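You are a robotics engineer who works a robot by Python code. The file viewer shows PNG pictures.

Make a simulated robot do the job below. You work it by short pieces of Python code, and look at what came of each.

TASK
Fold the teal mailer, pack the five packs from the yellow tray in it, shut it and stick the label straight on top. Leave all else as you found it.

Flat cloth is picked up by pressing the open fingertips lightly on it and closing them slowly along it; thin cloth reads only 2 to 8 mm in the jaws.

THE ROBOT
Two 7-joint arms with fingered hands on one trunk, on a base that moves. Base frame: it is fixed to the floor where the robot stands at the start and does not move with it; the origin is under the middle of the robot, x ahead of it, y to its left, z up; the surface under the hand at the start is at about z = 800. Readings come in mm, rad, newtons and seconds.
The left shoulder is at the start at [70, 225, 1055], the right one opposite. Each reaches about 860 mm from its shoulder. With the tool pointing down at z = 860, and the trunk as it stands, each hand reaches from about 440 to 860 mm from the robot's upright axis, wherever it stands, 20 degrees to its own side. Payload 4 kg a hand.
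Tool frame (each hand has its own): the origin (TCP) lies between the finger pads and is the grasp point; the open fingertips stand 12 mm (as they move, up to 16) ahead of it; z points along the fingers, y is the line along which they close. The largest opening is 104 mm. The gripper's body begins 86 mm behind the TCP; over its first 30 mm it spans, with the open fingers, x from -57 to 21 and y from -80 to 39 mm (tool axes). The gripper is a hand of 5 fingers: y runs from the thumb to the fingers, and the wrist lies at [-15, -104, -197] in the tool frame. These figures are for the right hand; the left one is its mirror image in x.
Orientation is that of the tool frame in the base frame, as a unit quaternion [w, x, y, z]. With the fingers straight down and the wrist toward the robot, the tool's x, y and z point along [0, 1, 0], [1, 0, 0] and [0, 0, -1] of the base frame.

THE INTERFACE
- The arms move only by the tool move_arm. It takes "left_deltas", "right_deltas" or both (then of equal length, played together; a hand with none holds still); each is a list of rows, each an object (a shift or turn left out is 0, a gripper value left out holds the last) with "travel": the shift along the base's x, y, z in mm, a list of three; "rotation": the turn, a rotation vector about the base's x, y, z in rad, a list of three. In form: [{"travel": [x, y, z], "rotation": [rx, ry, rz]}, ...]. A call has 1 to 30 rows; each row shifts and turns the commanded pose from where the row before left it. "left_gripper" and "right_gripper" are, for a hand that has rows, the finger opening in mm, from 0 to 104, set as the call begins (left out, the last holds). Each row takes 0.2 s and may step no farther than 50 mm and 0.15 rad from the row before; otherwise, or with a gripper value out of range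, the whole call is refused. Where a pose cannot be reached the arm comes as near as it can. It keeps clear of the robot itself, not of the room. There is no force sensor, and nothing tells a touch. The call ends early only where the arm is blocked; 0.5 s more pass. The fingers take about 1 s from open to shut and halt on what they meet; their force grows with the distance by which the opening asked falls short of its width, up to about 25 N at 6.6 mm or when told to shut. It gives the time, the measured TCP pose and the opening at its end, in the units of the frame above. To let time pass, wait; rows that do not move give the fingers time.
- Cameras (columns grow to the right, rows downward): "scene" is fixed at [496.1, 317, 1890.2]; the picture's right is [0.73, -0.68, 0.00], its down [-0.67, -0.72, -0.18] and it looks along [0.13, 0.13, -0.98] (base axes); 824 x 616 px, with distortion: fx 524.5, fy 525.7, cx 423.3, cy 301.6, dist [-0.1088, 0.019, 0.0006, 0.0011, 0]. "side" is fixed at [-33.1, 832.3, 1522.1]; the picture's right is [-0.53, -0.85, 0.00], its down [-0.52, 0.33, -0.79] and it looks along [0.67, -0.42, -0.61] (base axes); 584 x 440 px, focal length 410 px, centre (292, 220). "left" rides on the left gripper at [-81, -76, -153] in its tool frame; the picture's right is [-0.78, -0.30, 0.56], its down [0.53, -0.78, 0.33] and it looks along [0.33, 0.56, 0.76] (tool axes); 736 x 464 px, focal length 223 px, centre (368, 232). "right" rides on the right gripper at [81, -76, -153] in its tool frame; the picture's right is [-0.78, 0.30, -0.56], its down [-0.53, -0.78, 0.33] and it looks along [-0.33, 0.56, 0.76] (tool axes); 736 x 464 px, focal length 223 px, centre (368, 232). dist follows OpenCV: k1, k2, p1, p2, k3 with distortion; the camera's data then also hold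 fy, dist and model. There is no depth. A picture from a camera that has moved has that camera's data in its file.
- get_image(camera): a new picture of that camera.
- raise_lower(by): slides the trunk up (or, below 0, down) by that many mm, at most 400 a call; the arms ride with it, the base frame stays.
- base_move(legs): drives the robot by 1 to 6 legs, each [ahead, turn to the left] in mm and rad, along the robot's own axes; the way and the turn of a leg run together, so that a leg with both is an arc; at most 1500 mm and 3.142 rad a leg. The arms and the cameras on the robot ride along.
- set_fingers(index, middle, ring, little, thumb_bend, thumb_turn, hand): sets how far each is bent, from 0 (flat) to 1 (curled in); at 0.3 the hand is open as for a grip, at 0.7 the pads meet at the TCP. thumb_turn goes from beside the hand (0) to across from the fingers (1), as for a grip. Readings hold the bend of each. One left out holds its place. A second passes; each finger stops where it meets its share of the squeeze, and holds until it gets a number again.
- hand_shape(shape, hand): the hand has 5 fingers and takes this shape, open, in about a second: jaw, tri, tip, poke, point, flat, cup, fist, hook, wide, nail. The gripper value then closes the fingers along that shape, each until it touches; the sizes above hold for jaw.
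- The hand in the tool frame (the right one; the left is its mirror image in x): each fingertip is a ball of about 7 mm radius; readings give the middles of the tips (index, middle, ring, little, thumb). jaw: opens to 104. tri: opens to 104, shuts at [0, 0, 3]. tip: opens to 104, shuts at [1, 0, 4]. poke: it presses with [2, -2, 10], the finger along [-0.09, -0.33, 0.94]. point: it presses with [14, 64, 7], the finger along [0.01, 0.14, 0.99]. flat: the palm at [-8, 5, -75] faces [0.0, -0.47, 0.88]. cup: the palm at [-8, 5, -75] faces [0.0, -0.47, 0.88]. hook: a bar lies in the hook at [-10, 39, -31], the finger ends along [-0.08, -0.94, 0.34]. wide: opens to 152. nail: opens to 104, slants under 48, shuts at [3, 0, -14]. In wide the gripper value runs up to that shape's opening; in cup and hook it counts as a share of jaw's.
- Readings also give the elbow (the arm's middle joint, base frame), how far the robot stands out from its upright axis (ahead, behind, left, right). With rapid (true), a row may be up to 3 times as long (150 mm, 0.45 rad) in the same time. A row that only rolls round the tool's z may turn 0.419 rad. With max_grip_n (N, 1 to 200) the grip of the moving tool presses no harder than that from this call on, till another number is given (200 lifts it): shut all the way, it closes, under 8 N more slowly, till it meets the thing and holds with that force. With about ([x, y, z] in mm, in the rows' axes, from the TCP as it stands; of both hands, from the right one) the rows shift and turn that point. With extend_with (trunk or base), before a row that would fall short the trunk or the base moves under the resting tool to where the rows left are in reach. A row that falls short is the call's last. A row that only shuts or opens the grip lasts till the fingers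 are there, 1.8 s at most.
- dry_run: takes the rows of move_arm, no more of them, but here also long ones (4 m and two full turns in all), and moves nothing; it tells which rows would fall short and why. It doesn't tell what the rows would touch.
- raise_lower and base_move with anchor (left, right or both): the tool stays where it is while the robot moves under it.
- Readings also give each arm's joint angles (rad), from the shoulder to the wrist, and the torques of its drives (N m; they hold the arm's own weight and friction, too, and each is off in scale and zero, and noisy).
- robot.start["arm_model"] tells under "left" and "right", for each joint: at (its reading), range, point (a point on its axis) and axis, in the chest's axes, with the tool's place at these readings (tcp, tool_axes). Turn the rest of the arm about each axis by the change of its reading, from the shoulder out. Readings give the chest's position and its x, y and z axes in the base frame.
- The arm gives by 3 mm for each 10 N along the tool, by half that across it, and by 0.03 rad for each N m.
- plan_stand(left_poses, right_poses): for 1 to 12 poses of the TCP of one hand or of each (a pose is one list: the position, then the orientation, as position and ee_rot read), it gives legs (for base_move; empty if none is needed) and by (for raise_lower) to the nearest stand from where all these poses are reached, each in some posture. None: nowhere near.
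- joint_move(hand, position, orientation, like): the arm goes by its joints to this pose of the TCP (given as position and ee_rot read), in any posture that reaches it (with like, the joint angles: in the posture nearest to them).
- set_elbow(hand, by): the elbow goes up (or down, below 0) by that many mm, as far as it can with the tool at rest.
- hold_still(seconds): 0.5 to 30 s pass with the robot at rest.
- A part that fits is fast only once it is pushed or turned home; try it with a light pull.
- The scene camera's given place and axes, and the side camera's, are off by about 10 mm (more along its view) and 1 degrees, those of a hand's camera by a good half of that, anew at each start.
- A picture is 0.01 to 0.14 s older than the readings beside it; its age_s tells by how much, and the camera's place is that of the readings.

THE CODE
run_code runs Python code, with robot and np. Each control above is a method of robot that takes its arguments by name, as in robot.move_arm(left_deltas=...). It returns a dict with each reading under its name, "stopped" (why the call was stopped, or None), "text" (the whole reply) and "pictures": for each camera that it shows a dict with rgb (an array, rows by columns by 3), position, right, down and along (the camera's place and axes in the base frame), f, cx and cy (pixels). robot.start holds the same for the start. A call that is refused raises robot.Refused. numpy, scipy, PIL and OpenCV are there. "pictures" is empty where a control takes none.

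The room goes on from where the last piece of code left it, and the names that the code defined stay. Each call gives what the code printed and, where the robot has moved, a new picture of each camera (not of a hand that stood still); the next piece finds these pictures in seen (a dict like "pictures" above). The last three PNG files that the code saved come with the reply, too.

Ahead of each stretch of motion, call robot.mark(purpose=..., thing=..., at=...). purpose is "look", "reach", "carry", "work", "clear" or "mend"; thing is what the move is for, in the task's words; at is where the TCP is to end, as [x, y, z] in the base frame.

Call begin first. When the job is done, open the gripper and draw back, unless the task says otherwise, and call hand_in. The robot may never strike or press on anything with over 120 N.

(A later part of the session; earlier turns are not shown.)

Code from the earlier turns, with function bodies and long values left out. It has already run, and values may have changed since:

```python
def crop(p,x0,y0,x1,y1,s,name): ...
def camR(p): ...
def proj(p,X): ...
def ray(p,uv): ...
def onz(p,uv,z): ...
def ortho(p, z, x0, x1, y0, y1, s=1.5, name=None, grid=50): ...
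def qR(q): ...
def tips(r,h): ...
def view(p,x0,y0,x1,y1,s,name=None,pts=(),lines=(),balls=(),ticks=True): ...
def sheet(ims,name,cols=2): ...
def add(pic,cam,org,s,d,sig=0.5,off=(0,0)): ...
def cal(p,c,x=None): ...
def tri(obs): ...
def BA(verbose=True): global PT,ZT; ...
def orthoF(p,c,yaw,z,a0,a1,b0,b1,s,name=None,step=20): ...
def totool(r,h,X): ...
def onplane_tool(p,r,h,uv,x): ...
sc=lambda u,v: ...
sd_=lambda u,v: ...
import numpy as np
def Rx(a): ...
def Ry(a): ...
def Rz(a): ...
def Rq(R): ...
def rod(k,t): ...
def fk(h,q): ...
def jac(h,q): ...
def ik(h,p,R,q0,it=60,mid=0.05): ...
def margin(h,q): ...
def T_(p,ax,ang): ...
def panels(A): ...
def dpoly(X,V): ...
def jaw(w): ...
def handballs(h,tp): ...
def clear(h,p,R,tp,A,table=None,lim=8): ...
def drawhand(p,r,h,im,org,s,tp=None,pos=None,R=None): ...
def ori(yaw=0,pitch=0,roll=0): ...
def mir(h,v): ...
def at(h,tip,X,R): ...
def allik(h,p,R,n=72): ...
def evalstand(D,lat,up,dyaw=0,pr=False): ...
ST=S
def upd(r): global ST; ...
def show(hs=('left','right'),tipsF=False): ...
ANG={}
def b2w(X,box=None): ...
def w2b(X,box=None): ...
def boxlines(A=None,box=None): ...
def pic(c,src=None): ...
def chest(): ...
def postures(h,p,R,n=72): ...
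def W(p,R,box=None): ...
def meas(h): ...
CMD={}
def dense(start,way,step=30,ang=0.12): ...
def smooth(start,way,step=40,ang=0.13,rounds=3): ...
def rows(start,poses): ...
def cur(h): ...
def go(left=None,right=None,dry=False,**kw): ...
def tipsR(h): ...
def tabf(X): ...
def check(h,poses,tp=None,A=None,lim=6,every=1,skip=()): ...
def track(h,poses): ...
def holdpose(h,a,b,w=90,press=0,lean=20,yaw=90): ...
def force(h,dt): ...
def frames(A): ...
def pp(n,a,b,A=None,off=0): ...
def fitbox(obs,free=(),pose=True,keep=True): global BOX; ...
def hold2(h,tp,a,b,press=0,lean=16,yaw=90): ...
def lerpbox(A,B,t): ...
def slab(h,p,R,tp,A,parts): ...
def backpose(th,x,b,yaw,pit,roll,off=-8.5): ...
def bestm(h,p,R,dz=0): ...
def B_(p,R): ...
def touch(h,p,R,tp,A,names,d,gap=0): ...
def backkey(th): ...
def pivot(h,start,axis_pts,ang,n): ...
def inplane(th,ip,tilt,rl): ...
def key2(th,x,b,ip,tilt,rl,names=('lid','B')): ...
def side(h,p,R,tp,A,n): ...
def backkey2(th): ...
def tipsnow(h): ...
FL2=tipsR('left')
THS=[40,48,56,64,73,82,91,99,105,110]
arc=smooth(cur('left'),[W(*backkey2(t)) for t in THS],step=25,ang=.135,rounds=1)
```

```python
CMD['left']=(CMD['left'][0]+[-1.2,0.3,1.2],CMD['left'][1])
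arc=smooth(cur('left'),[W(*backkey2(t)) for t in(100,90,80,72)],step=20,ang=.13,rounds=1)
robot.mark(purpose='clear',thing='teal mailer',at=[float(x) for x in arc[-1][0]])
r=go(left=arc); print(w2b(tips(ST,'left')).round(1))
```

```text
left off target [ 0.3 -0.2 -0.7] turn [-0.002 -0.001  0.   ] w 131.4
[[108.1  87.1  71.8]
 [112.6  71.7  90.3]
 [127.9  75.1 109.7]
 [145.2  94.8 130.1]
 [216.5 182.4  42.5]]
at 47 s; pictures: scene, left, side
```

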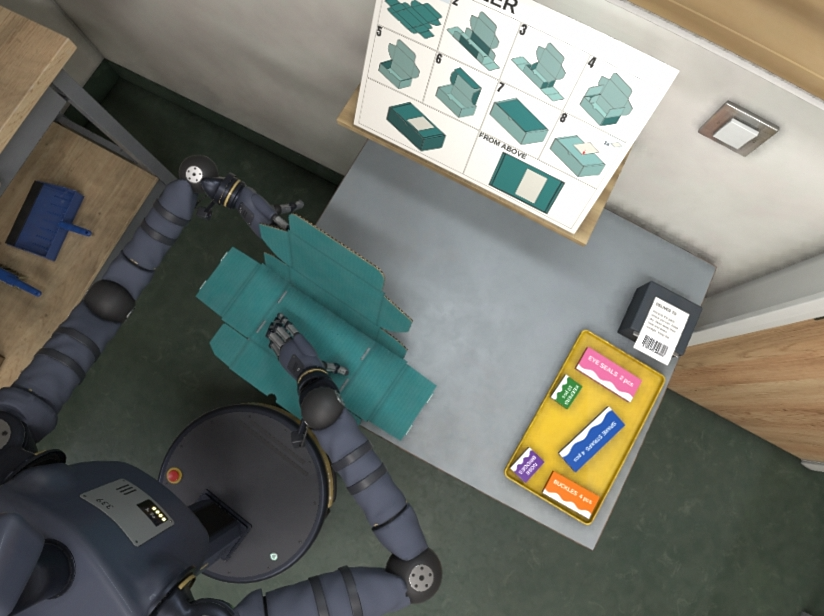

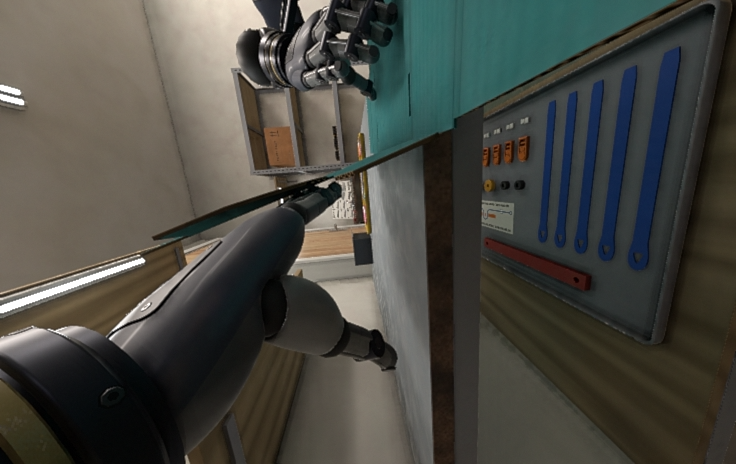

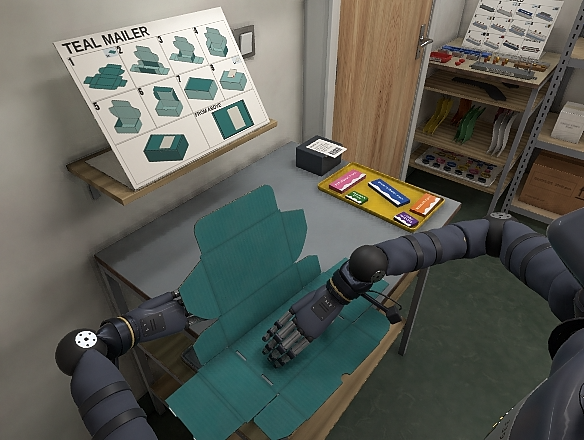

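```python
ANG.update(B=70,lid=0,dL=0)
view(pic('scene'),220,190,450,400,5,'a.png',lines=boxlines())
view(pic('side'),160,170,360,400,5,'b.png',lines=boxlines())
view(pic('left'),130,60,500,290,4,'c.png',lines=boxlines(),balls=tips(ST,'left'))
```

```text
at 47 s; pictures: a.png, b.png, c.png
```

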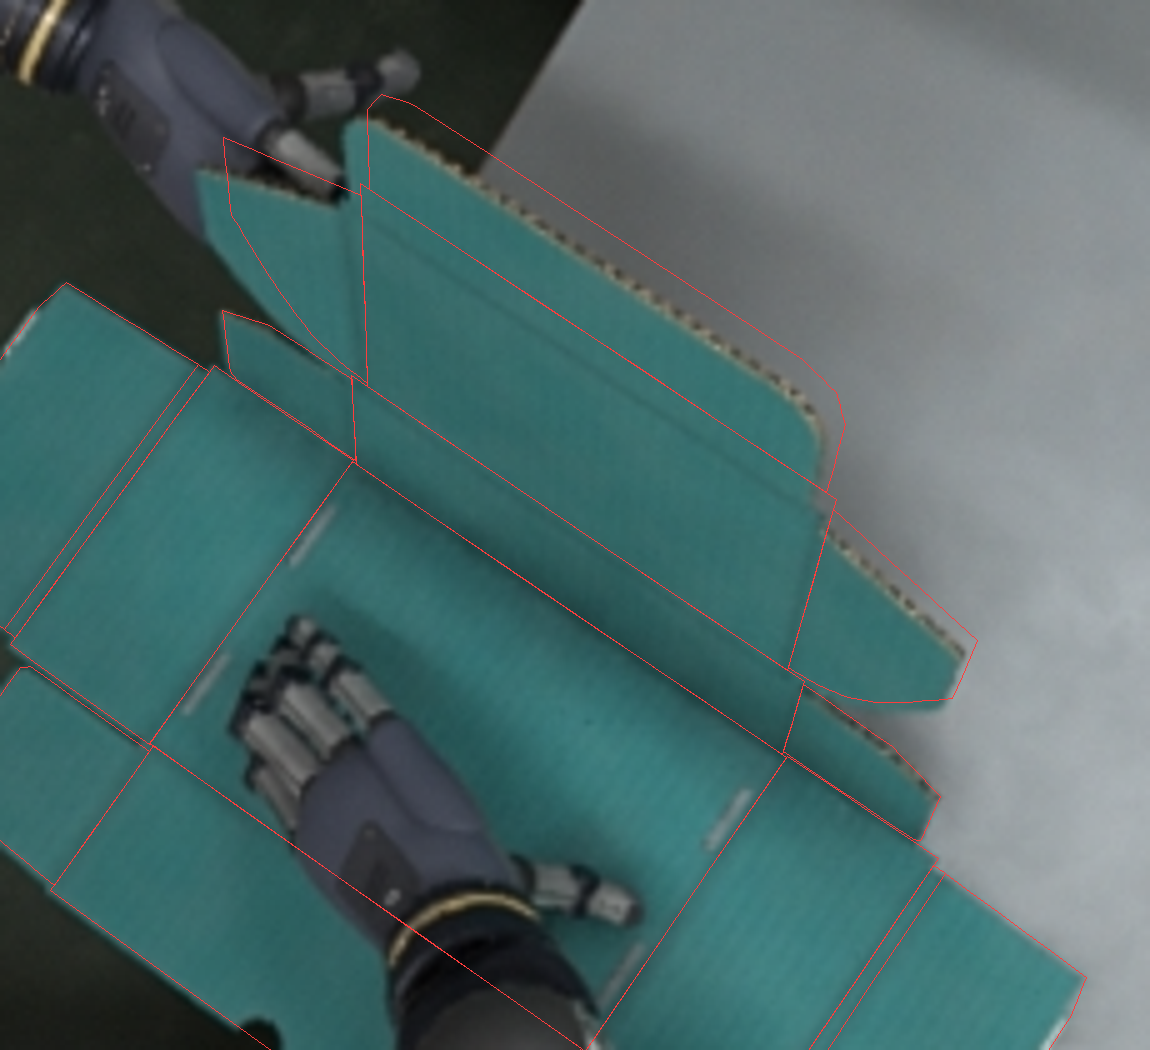

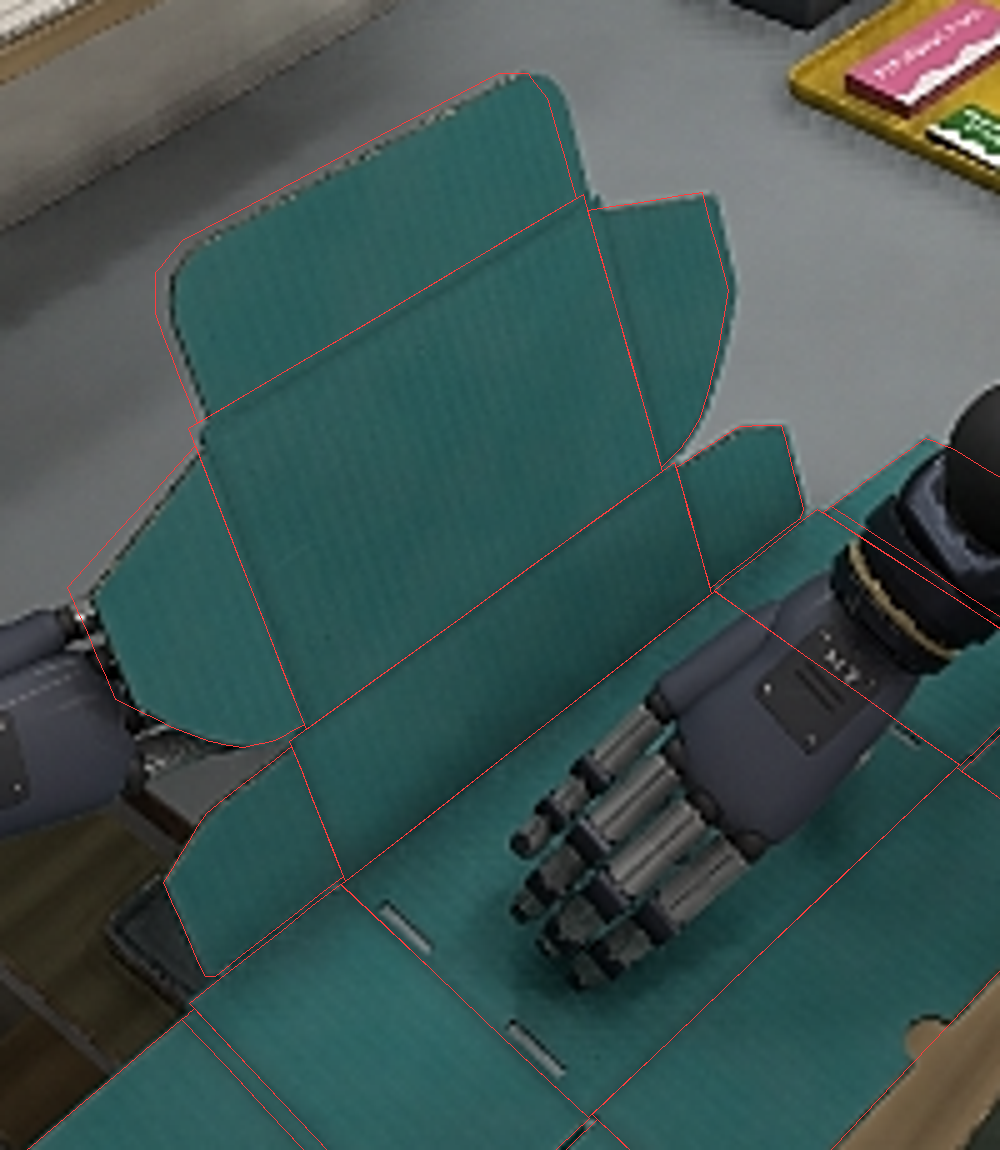

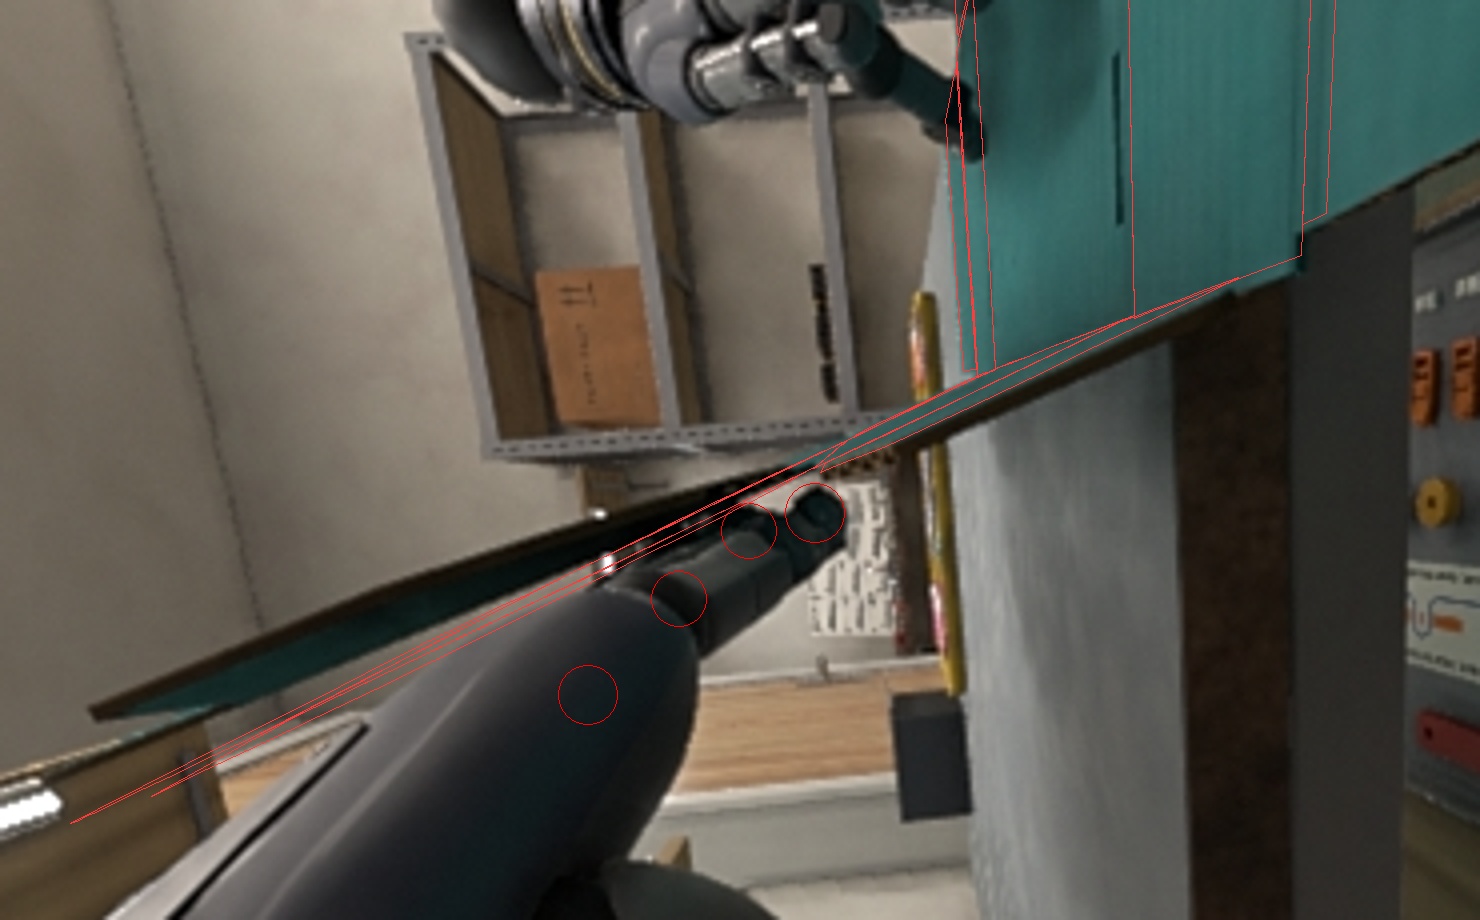

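```python
arc=smooth(cur('left'),[W(*backkey2(t)) for t in(64,56,48)],step=16,ang=.13,rounds=1)
robot.mark(purpose='clear',thing='teal mailer',at=[float(x) for x in arc[-1][0]])
r=go(left=arc); print(w2b(tips(ST,'left')).round(1))
```

```text
left off target [ 3.2  1.2 -0.7] turn [-0.003 -0.005 -0.006] w 131.3
[[146.4  99.6  62. ]
 [159.9  90.4  80.4]
 [181.9 102.8  88.7]
 [200.8 129.7  93.3]
 [208.2 188.2 -35.1]]
at 48 s; pictures: scene, left, side
```

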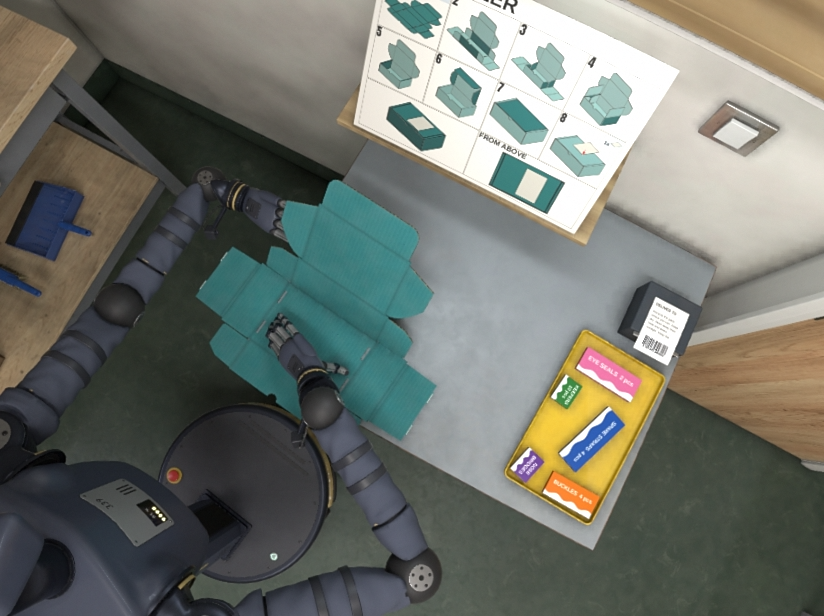

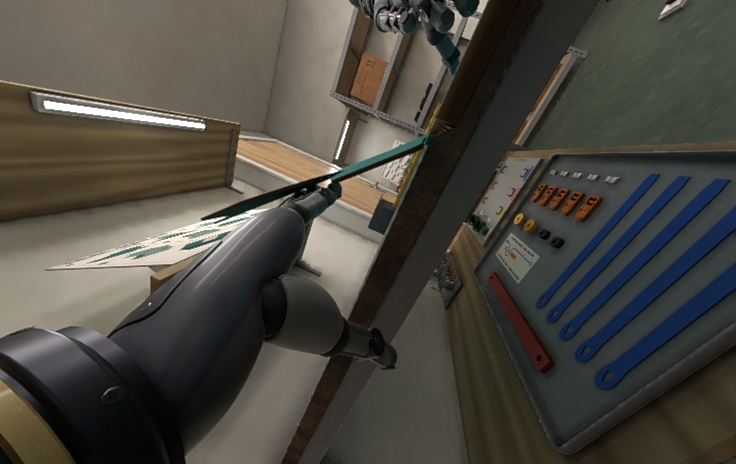

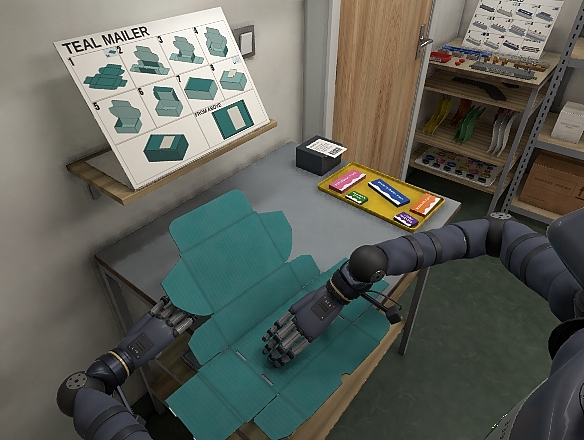

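```python
ANG.update(B=55,lid=0,dL=0)
view(pic('scene'),220,170,470,400,5,'a.png',lines=boxlines())
view(pic('side'),150,170,360,400,5,'b.png',lines=boxlines())
view(pic('left'),130,60,500,290,4,'c.png',lines=boxlines(),balls=tips(ST,'left'))
```

```text
at 48 s; pictures: a.png, b.png, c.png
```

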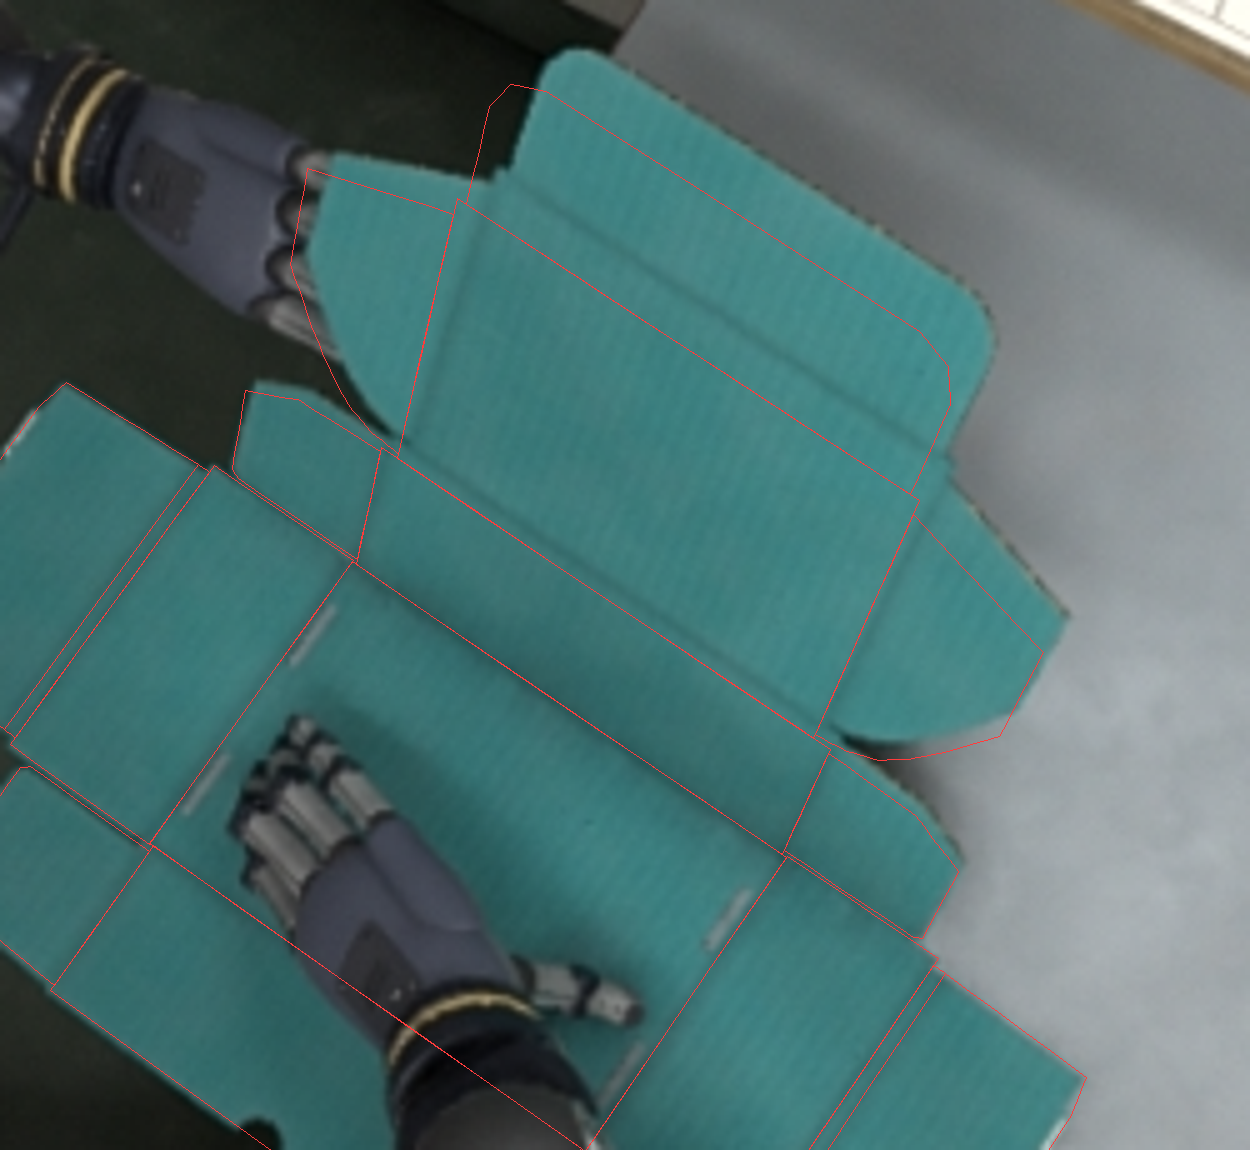

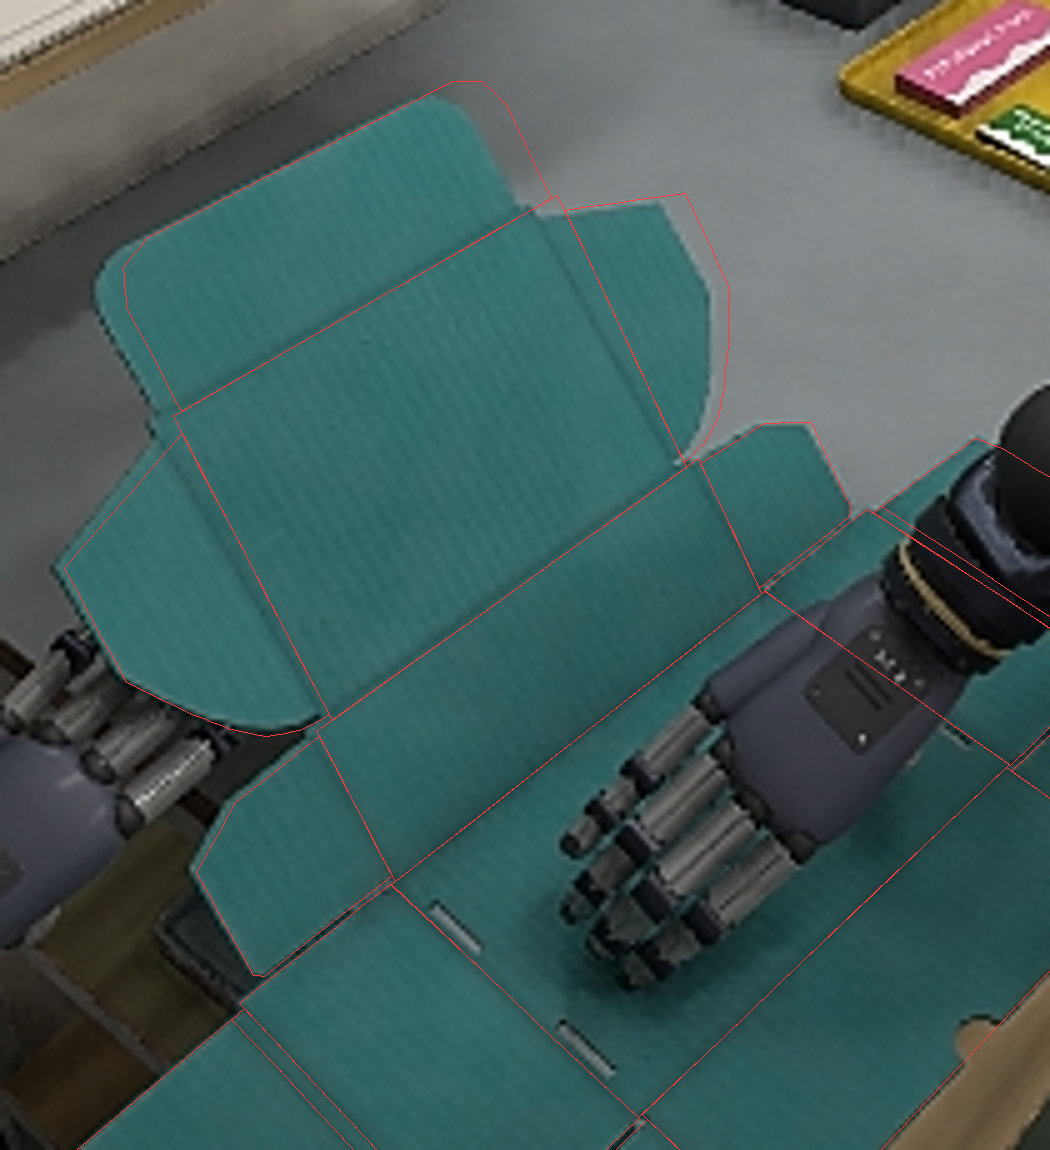

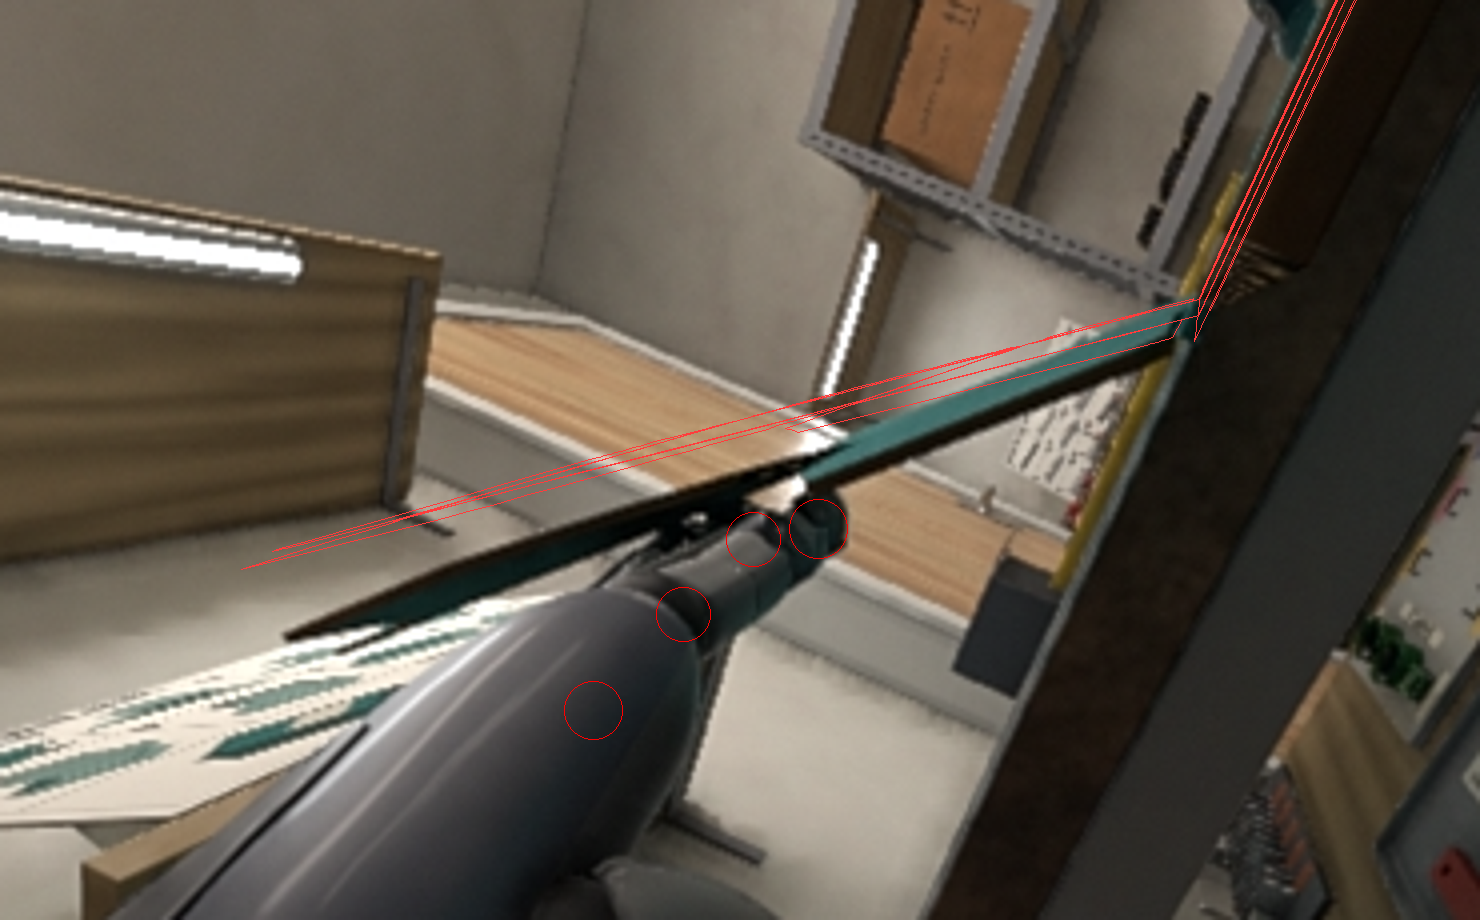

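```python
FL2=tipsR('left'); print(FL2)
WIDE2=tipsR('right')
for a,lean_ in[(-45,48),(-52,52),(-55,56),(-58,60)]:
    p,R=hold2('right',WIDE2,a,-12,lean=lean_); print(a,lean_,(p+WIDE2@R.T).round()[[0,1,4]].tolist(),round(bestm('right',*W(p,R)),2))
    for A in(dict(B=130),dict(B=140),dict(B=148)): print('    ',A,[c for c in clear('right',p,R,WIDE2,A,tabf,20) if not(c[2] in('floor','TABLE') and c[1] in('f0','th'))][:3])
KB2=[(32,182,118,-22,0,20),(42,170,104,-12,0,18),(55,158,93,0,0,16),(70,148,88,12,0,22),(90,142,88,22,0,32),(110,140,88,26,0,42),(130,140,88,28,0,52),(160,140,88,28,0,62)]
def backkey2(th):
    _,x,b,ip,tilt,rl=[np.interp(th,[k[0] for k in KB2],[k[i] for k in KB2]) for i in range(6)]
    p,R=key2(th,x,b,ip,tilt,rl); A=dict(B=th); return touch('left',p,R,FL2,A,('B','lid'),frames(A)['lid'][:3,2]),R
for t in (56,70,90,110,130,145):
    p,R=backkey2(t); A=dict(B=t); print(t,(p+R@mir('left',FL2[0])).round(),side('left',p,R,FL2,A,'eBL'),side('left',p,R,FL2,A,'dL'),clear('left',p,R,FL2,A,tabf,14)[:6])
track('left',[W(*backkey2(t)) for t in range(56,146,6)])
```

```text
[[ 10.9  93.9 -22.1]
 [ -9.1 108.2 -20.9]
 [-33.4  98.1 -24.5]
 [-54.7  75.8 -36.9]
 [ -1.4 -48.5   4. ]]
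-45 48 [[-49.0, 71.0, 9.0], [-36.0, 72.0, 21.0], [-41.0, -95.0, 9.0]] 0.36
     {'B': 130} [(10.4, 'th', 'oR'), (11.6, 'f1', 'floor'), (12.1, 'f0', 'F')]
     {'B': 140} [(2.5, 'f3', 'lid'), (2.7, 'palm', 'lid'), (2.7, 'wrist', 'tuck')]
     {'B': 148} [(-30.3, 'wrist', 'tuck'), (-21.4, 'palm', 'lid'), (-21.4, 'wrist', 'lid')]
-52 52 [[-56.0, 71.0, 9.0], [-45.0, 72.0, 21.0], [-48.0, -95.0, 9.0]] 0.33
     {'B': 130} [(7.2, 'f0', 'F'), (10.4, 'th', 'oR'), (12.1, 'th', 'F')]
     {'B': 140} [(7.2, 'f0', 'F'), (10.4, 'th', 'oR'), (10.9, 'f3', 'lid')]
     {'B': 148} [(-16.7, 'wrist', 'tuck'), (-11.7, 'palm', 'lid'), (-11.4, 'f3', 'lid')]
-55 56 [[-60.0, 71.0, 9.0], [-49.0, 72.0, 22.0], [-50.0, -95.0, 9.0]] 0.31
     {'B': 130} [(5.0, 'f0', 'F'), (9.6, 'th', 'F'), (10.4, 'th', 'oR')]
     {'B': 140} [(5.0, 'f0', 'F'), (9.6, 'th', 'F'), (10.4, 'th', 'oR')]
     {'B': 148} [(-6.2, 'f3', 'lid'), (-5.9, 'palm', 'lid'), (-5.2, 'wrist', 'tuck')]
-58 60 [[-63.0, 71.0, 9.0], [-53.0, 72.0, 23.0], [-53.0, -95.0, 9.0]] 0.29
     {'B': 130} [(2.9, 'f0', 'F'), (7.4, 'th', 'F'), (10.5, 'th', 'oR')]
     {'B': 140} [(2.9, 'f0', 'F'), (7.4, 'th', 'F'), (10.5, 'th', 'oR')]
     {'B': 148} [(-0.6, 'f3', 'lid'), (0.2, 'palm', 'lid'), (2.9, 'f0', 'F')]
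56 [130.  92.  66.] (-99.0, 'f0') (7.4, 'f0') [(-7.4, 'f0', 'dL'), (0.0, 'f0', 'lid'), (1.2, 'f1', 'lid'), (2.4, 'f1', 'dL'), (5.7, 'f2', 'dL'), (8.3, 'f0', 'B')]
70 [111.  87.  69.] (-99.0, 'f0') (5.4, 'f0') [(-5.4, 'f0', 'dL'), (0.0, 'f0', 'lid'), (4.5, 'f0', 'B'), (5.0, 'f1', 'lid'), (6.9, 'f1', 'dL'), (7.0, 'f0', 'eBL')]
90 [85. 87. 72.] (-99.0, 'f0') (4.4, 'f0') [(-4.4, 'f0', 'dL'), (0.0, 'f0', 'lid'), (3.1, 'f0', 'B'), (6.4, 'f0', 'eBL'), (8.9, 'f1', 'lid'), (8.9, 'palm', 'dL')]
110 [61. 87. 71.] (-99.0, 'f0') (3.5, 'f0') [(-3.5, 'f0', 'dL'), (0.0, 'f0', 'lid'), (3.0, 'f0', 'B'), (6.0, 'palm', 'dL'), (7.3, 'f0', 'eBL'), (12.5, 'f1', 'lid')]
130 [37. 87. 62.] (-99.0, 'f0') (2.7, 'f0') [(-2.7, 'f0', 'dL'), (0.0, 'f0', 'lid'), (3.2, 'f0', 'B'), (4.1, 'palm', 'dL'), (8.8, 'f0', 'eBL')]
145 [22. 87. 51.] (-99.0, 'f0') (2.5, 'f0') [(-2.5, 'f0', 'dL'), (0.0, 'f0', 'lid'), (3.1, 'f0', 'B'), (4.0, 'palm', 'dL'), (9.1, 'f0', 'eBL')]
left end q [ 0.38  0.66 -0.31  2.    1.26 -0.86 -2.01] least margin 0.51 elbow [  9. 925. 826.]
at 48 s; pictures: none, as the robot has not moved
```

```python
ph,Rh=hold2('right',WIDE2,-52,-12,lean=52,press=3.5); p0,Ra=cur('right')
pr_=smooth(cur('right'),[(p0+[0,0,12],Ra),W(ph+[0,0,13],Rh)],step=20,ang=.11)+dense(W(ph+[0,0,13],Rh),[W(ph,Rh)+(5,)])
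track('right',pr_); print(len(pr_))
robot.mark(purpose='reach',thing='teal mailer',at=[float(x) for x in pr_[-1][0]])
r=go(right=pr_); show(['right']); print(w2b(tips(ST,'right')).round(1))
if not r['stopped']:
    arc=smooth(cur('left'),[W(*backkey2(t)) for t in(56,65,75,85,95,105,115,123,130)],step=18,ang=.11,rounds=1); arc+=[arc[-1]]*2
    robot.mark(purpose='work',thing='teal mailer',at=[float(x) for x in arc[-1][0]])
    r=go(left=arc); show(['left']); print(w2b(tips(ST,'left')).round(1))
```

```text
right end q [ 0.84  0.83 -1.29  2.27  0.37 -0.75 -0.34] least margin 0.22 elbow [253.  81. 910.]
8
right off target [-0.8 -0.4  2.6] turn [-0.002 -0.001  0.003] w 151.9
right [384.6 535.6 800.7] w 151.9 q [ 0.85  0.83 -1.29  2.28  0.37 -0.76 -0.34] tq [ 7.45  3.51  4.75  4.33 -0.11 -0.07  0.23] elbow [254.  78. 913.]
[[-56.2  71.4   8.6]
 [-45.7  72.1  20.3]
 [-38.3  74.   36.8]
 [-43.6  65.6  62.1]
 [-45.6 -95.4  10.3]]
left off target [-1.1  0.1  2.4] turn [ 0.    -0.005 -0.   ] w 130.3
left [469.7 735.5 884.9] w 130.3 q [ 0.49  0.6  -0.3   1.92  1.28 -1.04 -1.94] tq [ 1.235e+01  3.980e+00  4.730e+00  4.010e+00  6.500e-01  3.400e-01
 -1.000e-02] elbow [ 42. 918. 830.]
[[ 37.4  86.2  64.7]
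 [ 36.8  67.8  80.3]
 [ 43.5  71.2 105.6]
 [ 45.7  89.  133.6]
 [113.9 205.5  94.6]]
at 54 s; pictures: scene, right, left, side
```

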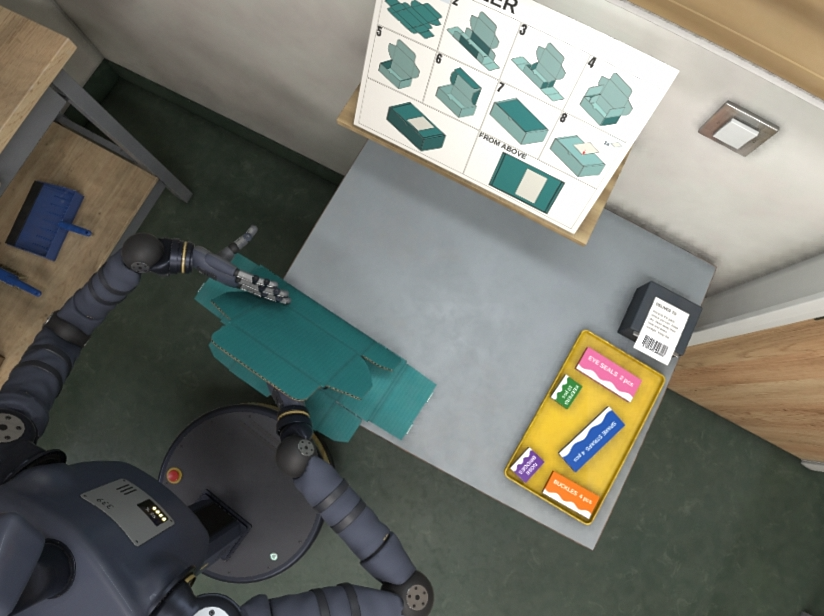

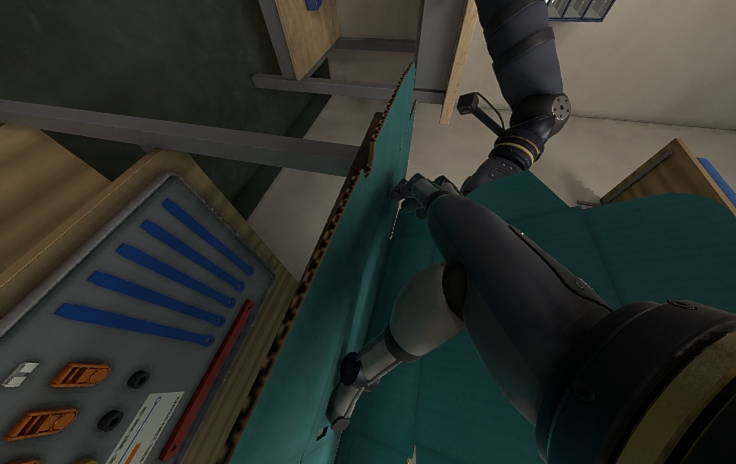

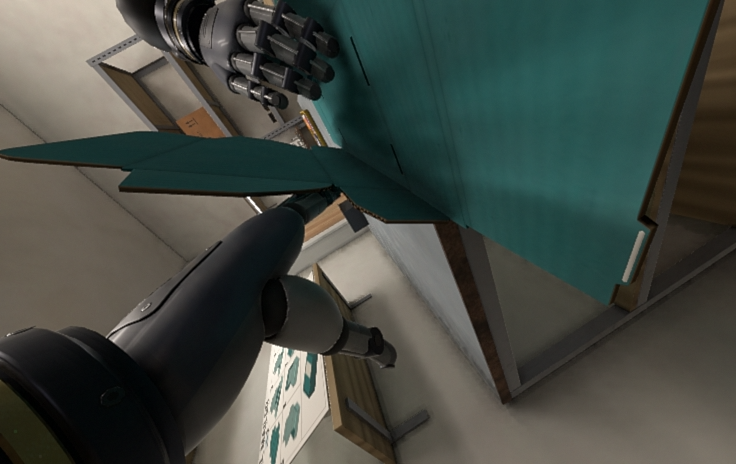

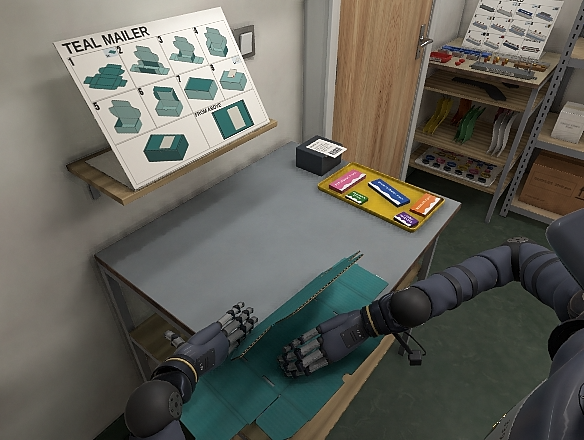

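```python
ANG.update(B=130,lid=5,dL=3)
view(pic('scene'),150,220,450,480,4,'a.png',lines=boxlines())
view(pic('side'),150,220,420,440,4.5,'b.png',lines=boxlines())
view(pic('left'),30,0,630,330,2.4,'c.png',lines=boxlines(),balls=tips(ST,'left'))
```

```text
at 54 s; pictures: a.png, b.png, c.png
```

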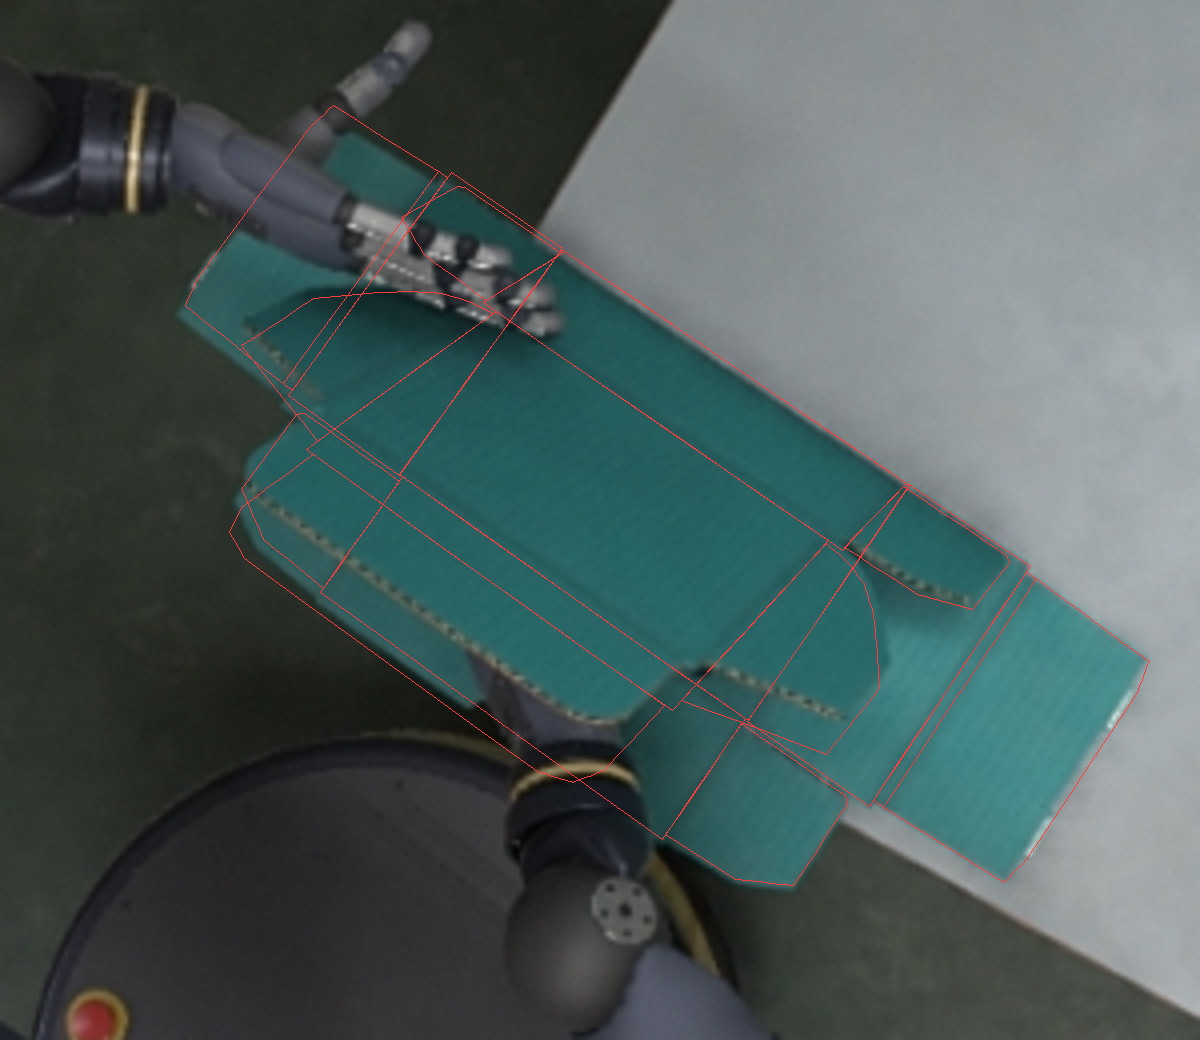

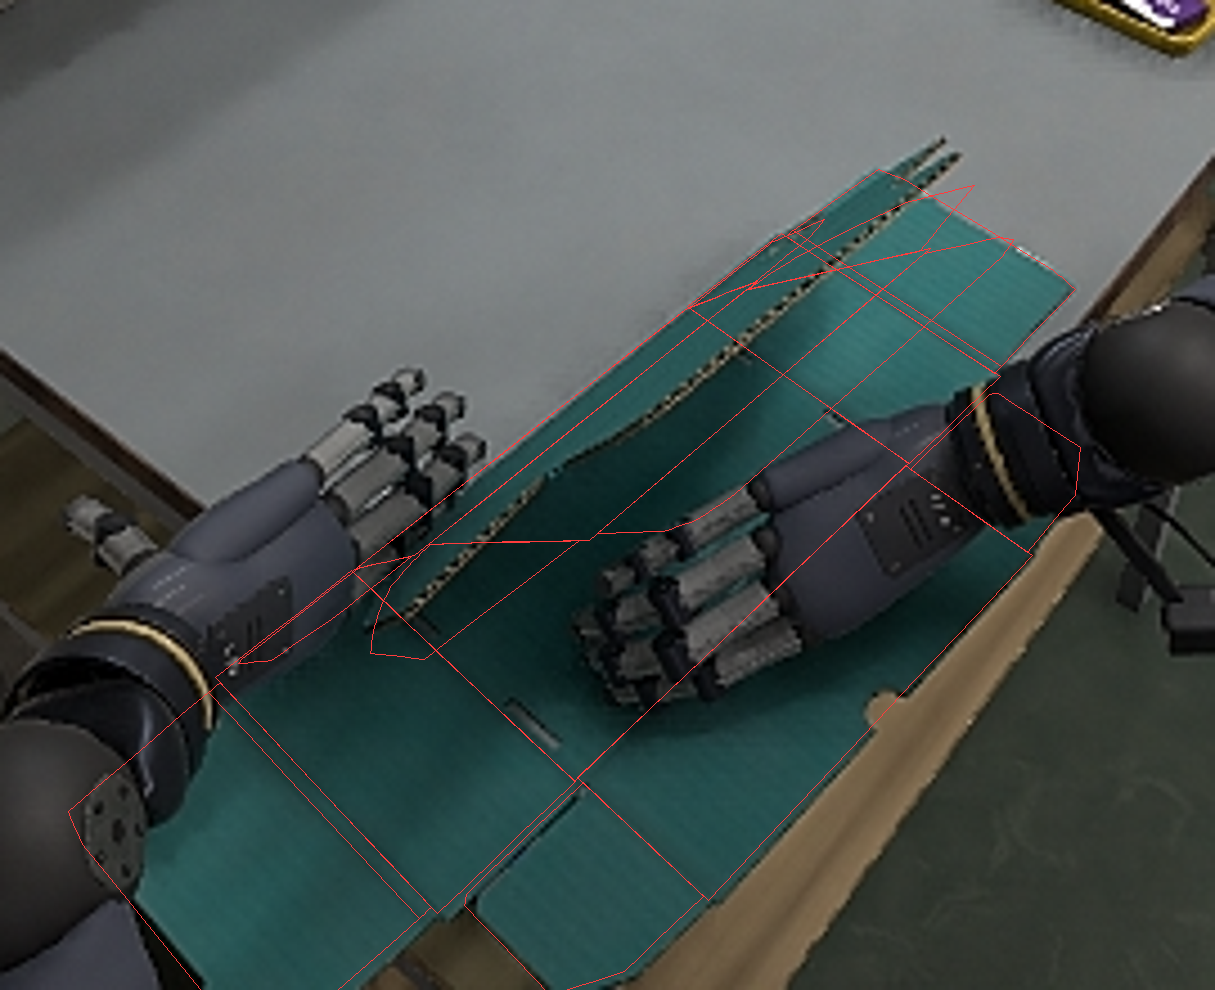

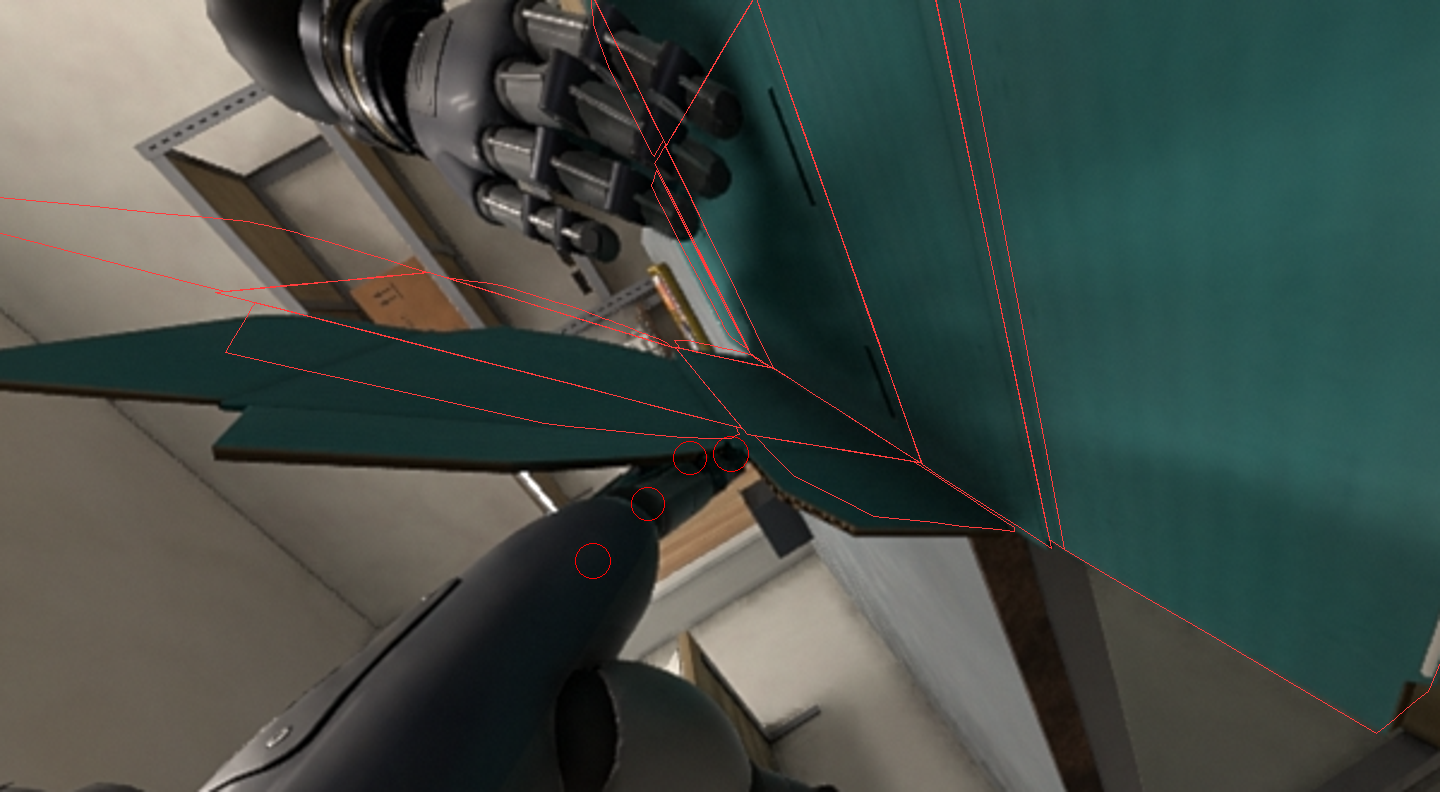

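```python
fitbox([(pic('scene'),(150,220),4,[('iL',-66,264,177,313),('iR',66,-264,1148,661),('iR',-66,-264,1006,882),('eFR',-126,-177.5,794,885),('dL',255,166.5,243,326),('dR',255,-166.5,846,718),('eBR',126,-177.5,973,604),('lid',284.5,102,315,418),('lid',284.5,-102,680,668)]),
 (pic('side'),(150,220),4.5,[('dR',255,-166.5,944,139),('floor',-38,106.7,532,724),('dL',255,166.5,403,617)]),
 (pic('left'),(30,0),2.4,[('dL',255,166.5,214,453),('lid',284.5,102,219,405),('eBL',126,177.5,857,531),('floor',38,106.7,880,382),('floor',-38,106.7,793,147)])],free=('B','lid','dL'))
view(pic('left'),0,60,520,260,2.8,'c.png',lines=boxlines(),balls=tips(ST,'left'))
```

```text
fit [415.7 554.8 799.8] 14.62 table p,q [100.8 120.9] {'B': 122.0, 'lid': 4.2, 'dL': 7.0} res [0.5 0.8 1.2 1.  1.8 0.5 1.2 3.1 2.9 0.1 1.  0.8 1.3 1.9 2.5 4.1 6. ]
at 54 s; pictures: c.png
```

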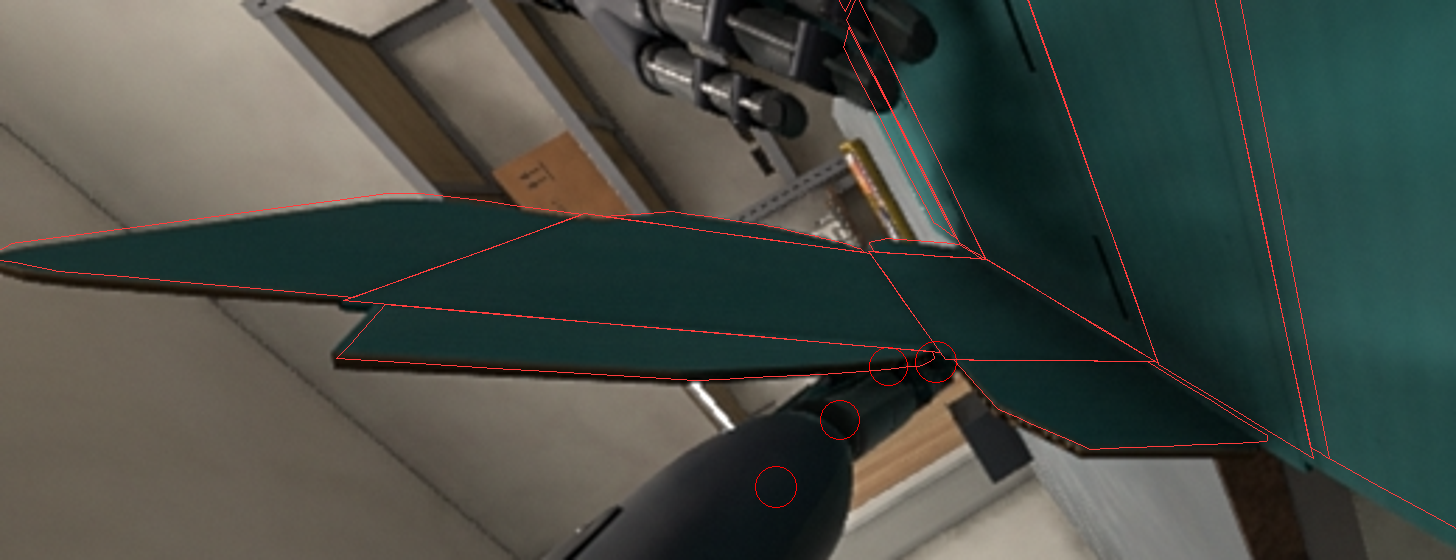

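```python
CMD['left']=(CMD['left'][0]+[-0.5,0,1.5],CMD['left'][1])
arc=smooth(cur('left'),[W(*backkey2(t)) for t in(131,137,143)],step=9,ang=.08,rounds=1); arc+=[arc[-1]]*4
robot.mark(purpose='work',thing='teal mailer',at=[float(x) for x in arc[-1][0]])
r=go(left=arc); print(w2b(tips(ST,'left')).round(1))
```

```text
left off target [ 1.4 -0.6 -0.8] turn [-0.013  0.     0.011] w 129.5
[[ 28.5  84.8  56. ]
 [ 24.8  66.2  69.4]
 [ 27.5  70.7  95.3]
 [ 24.8  89.4 122.6]
 [ 94.2 208.7  90.3]]
at 55 s; pictures: scene, left, side
```

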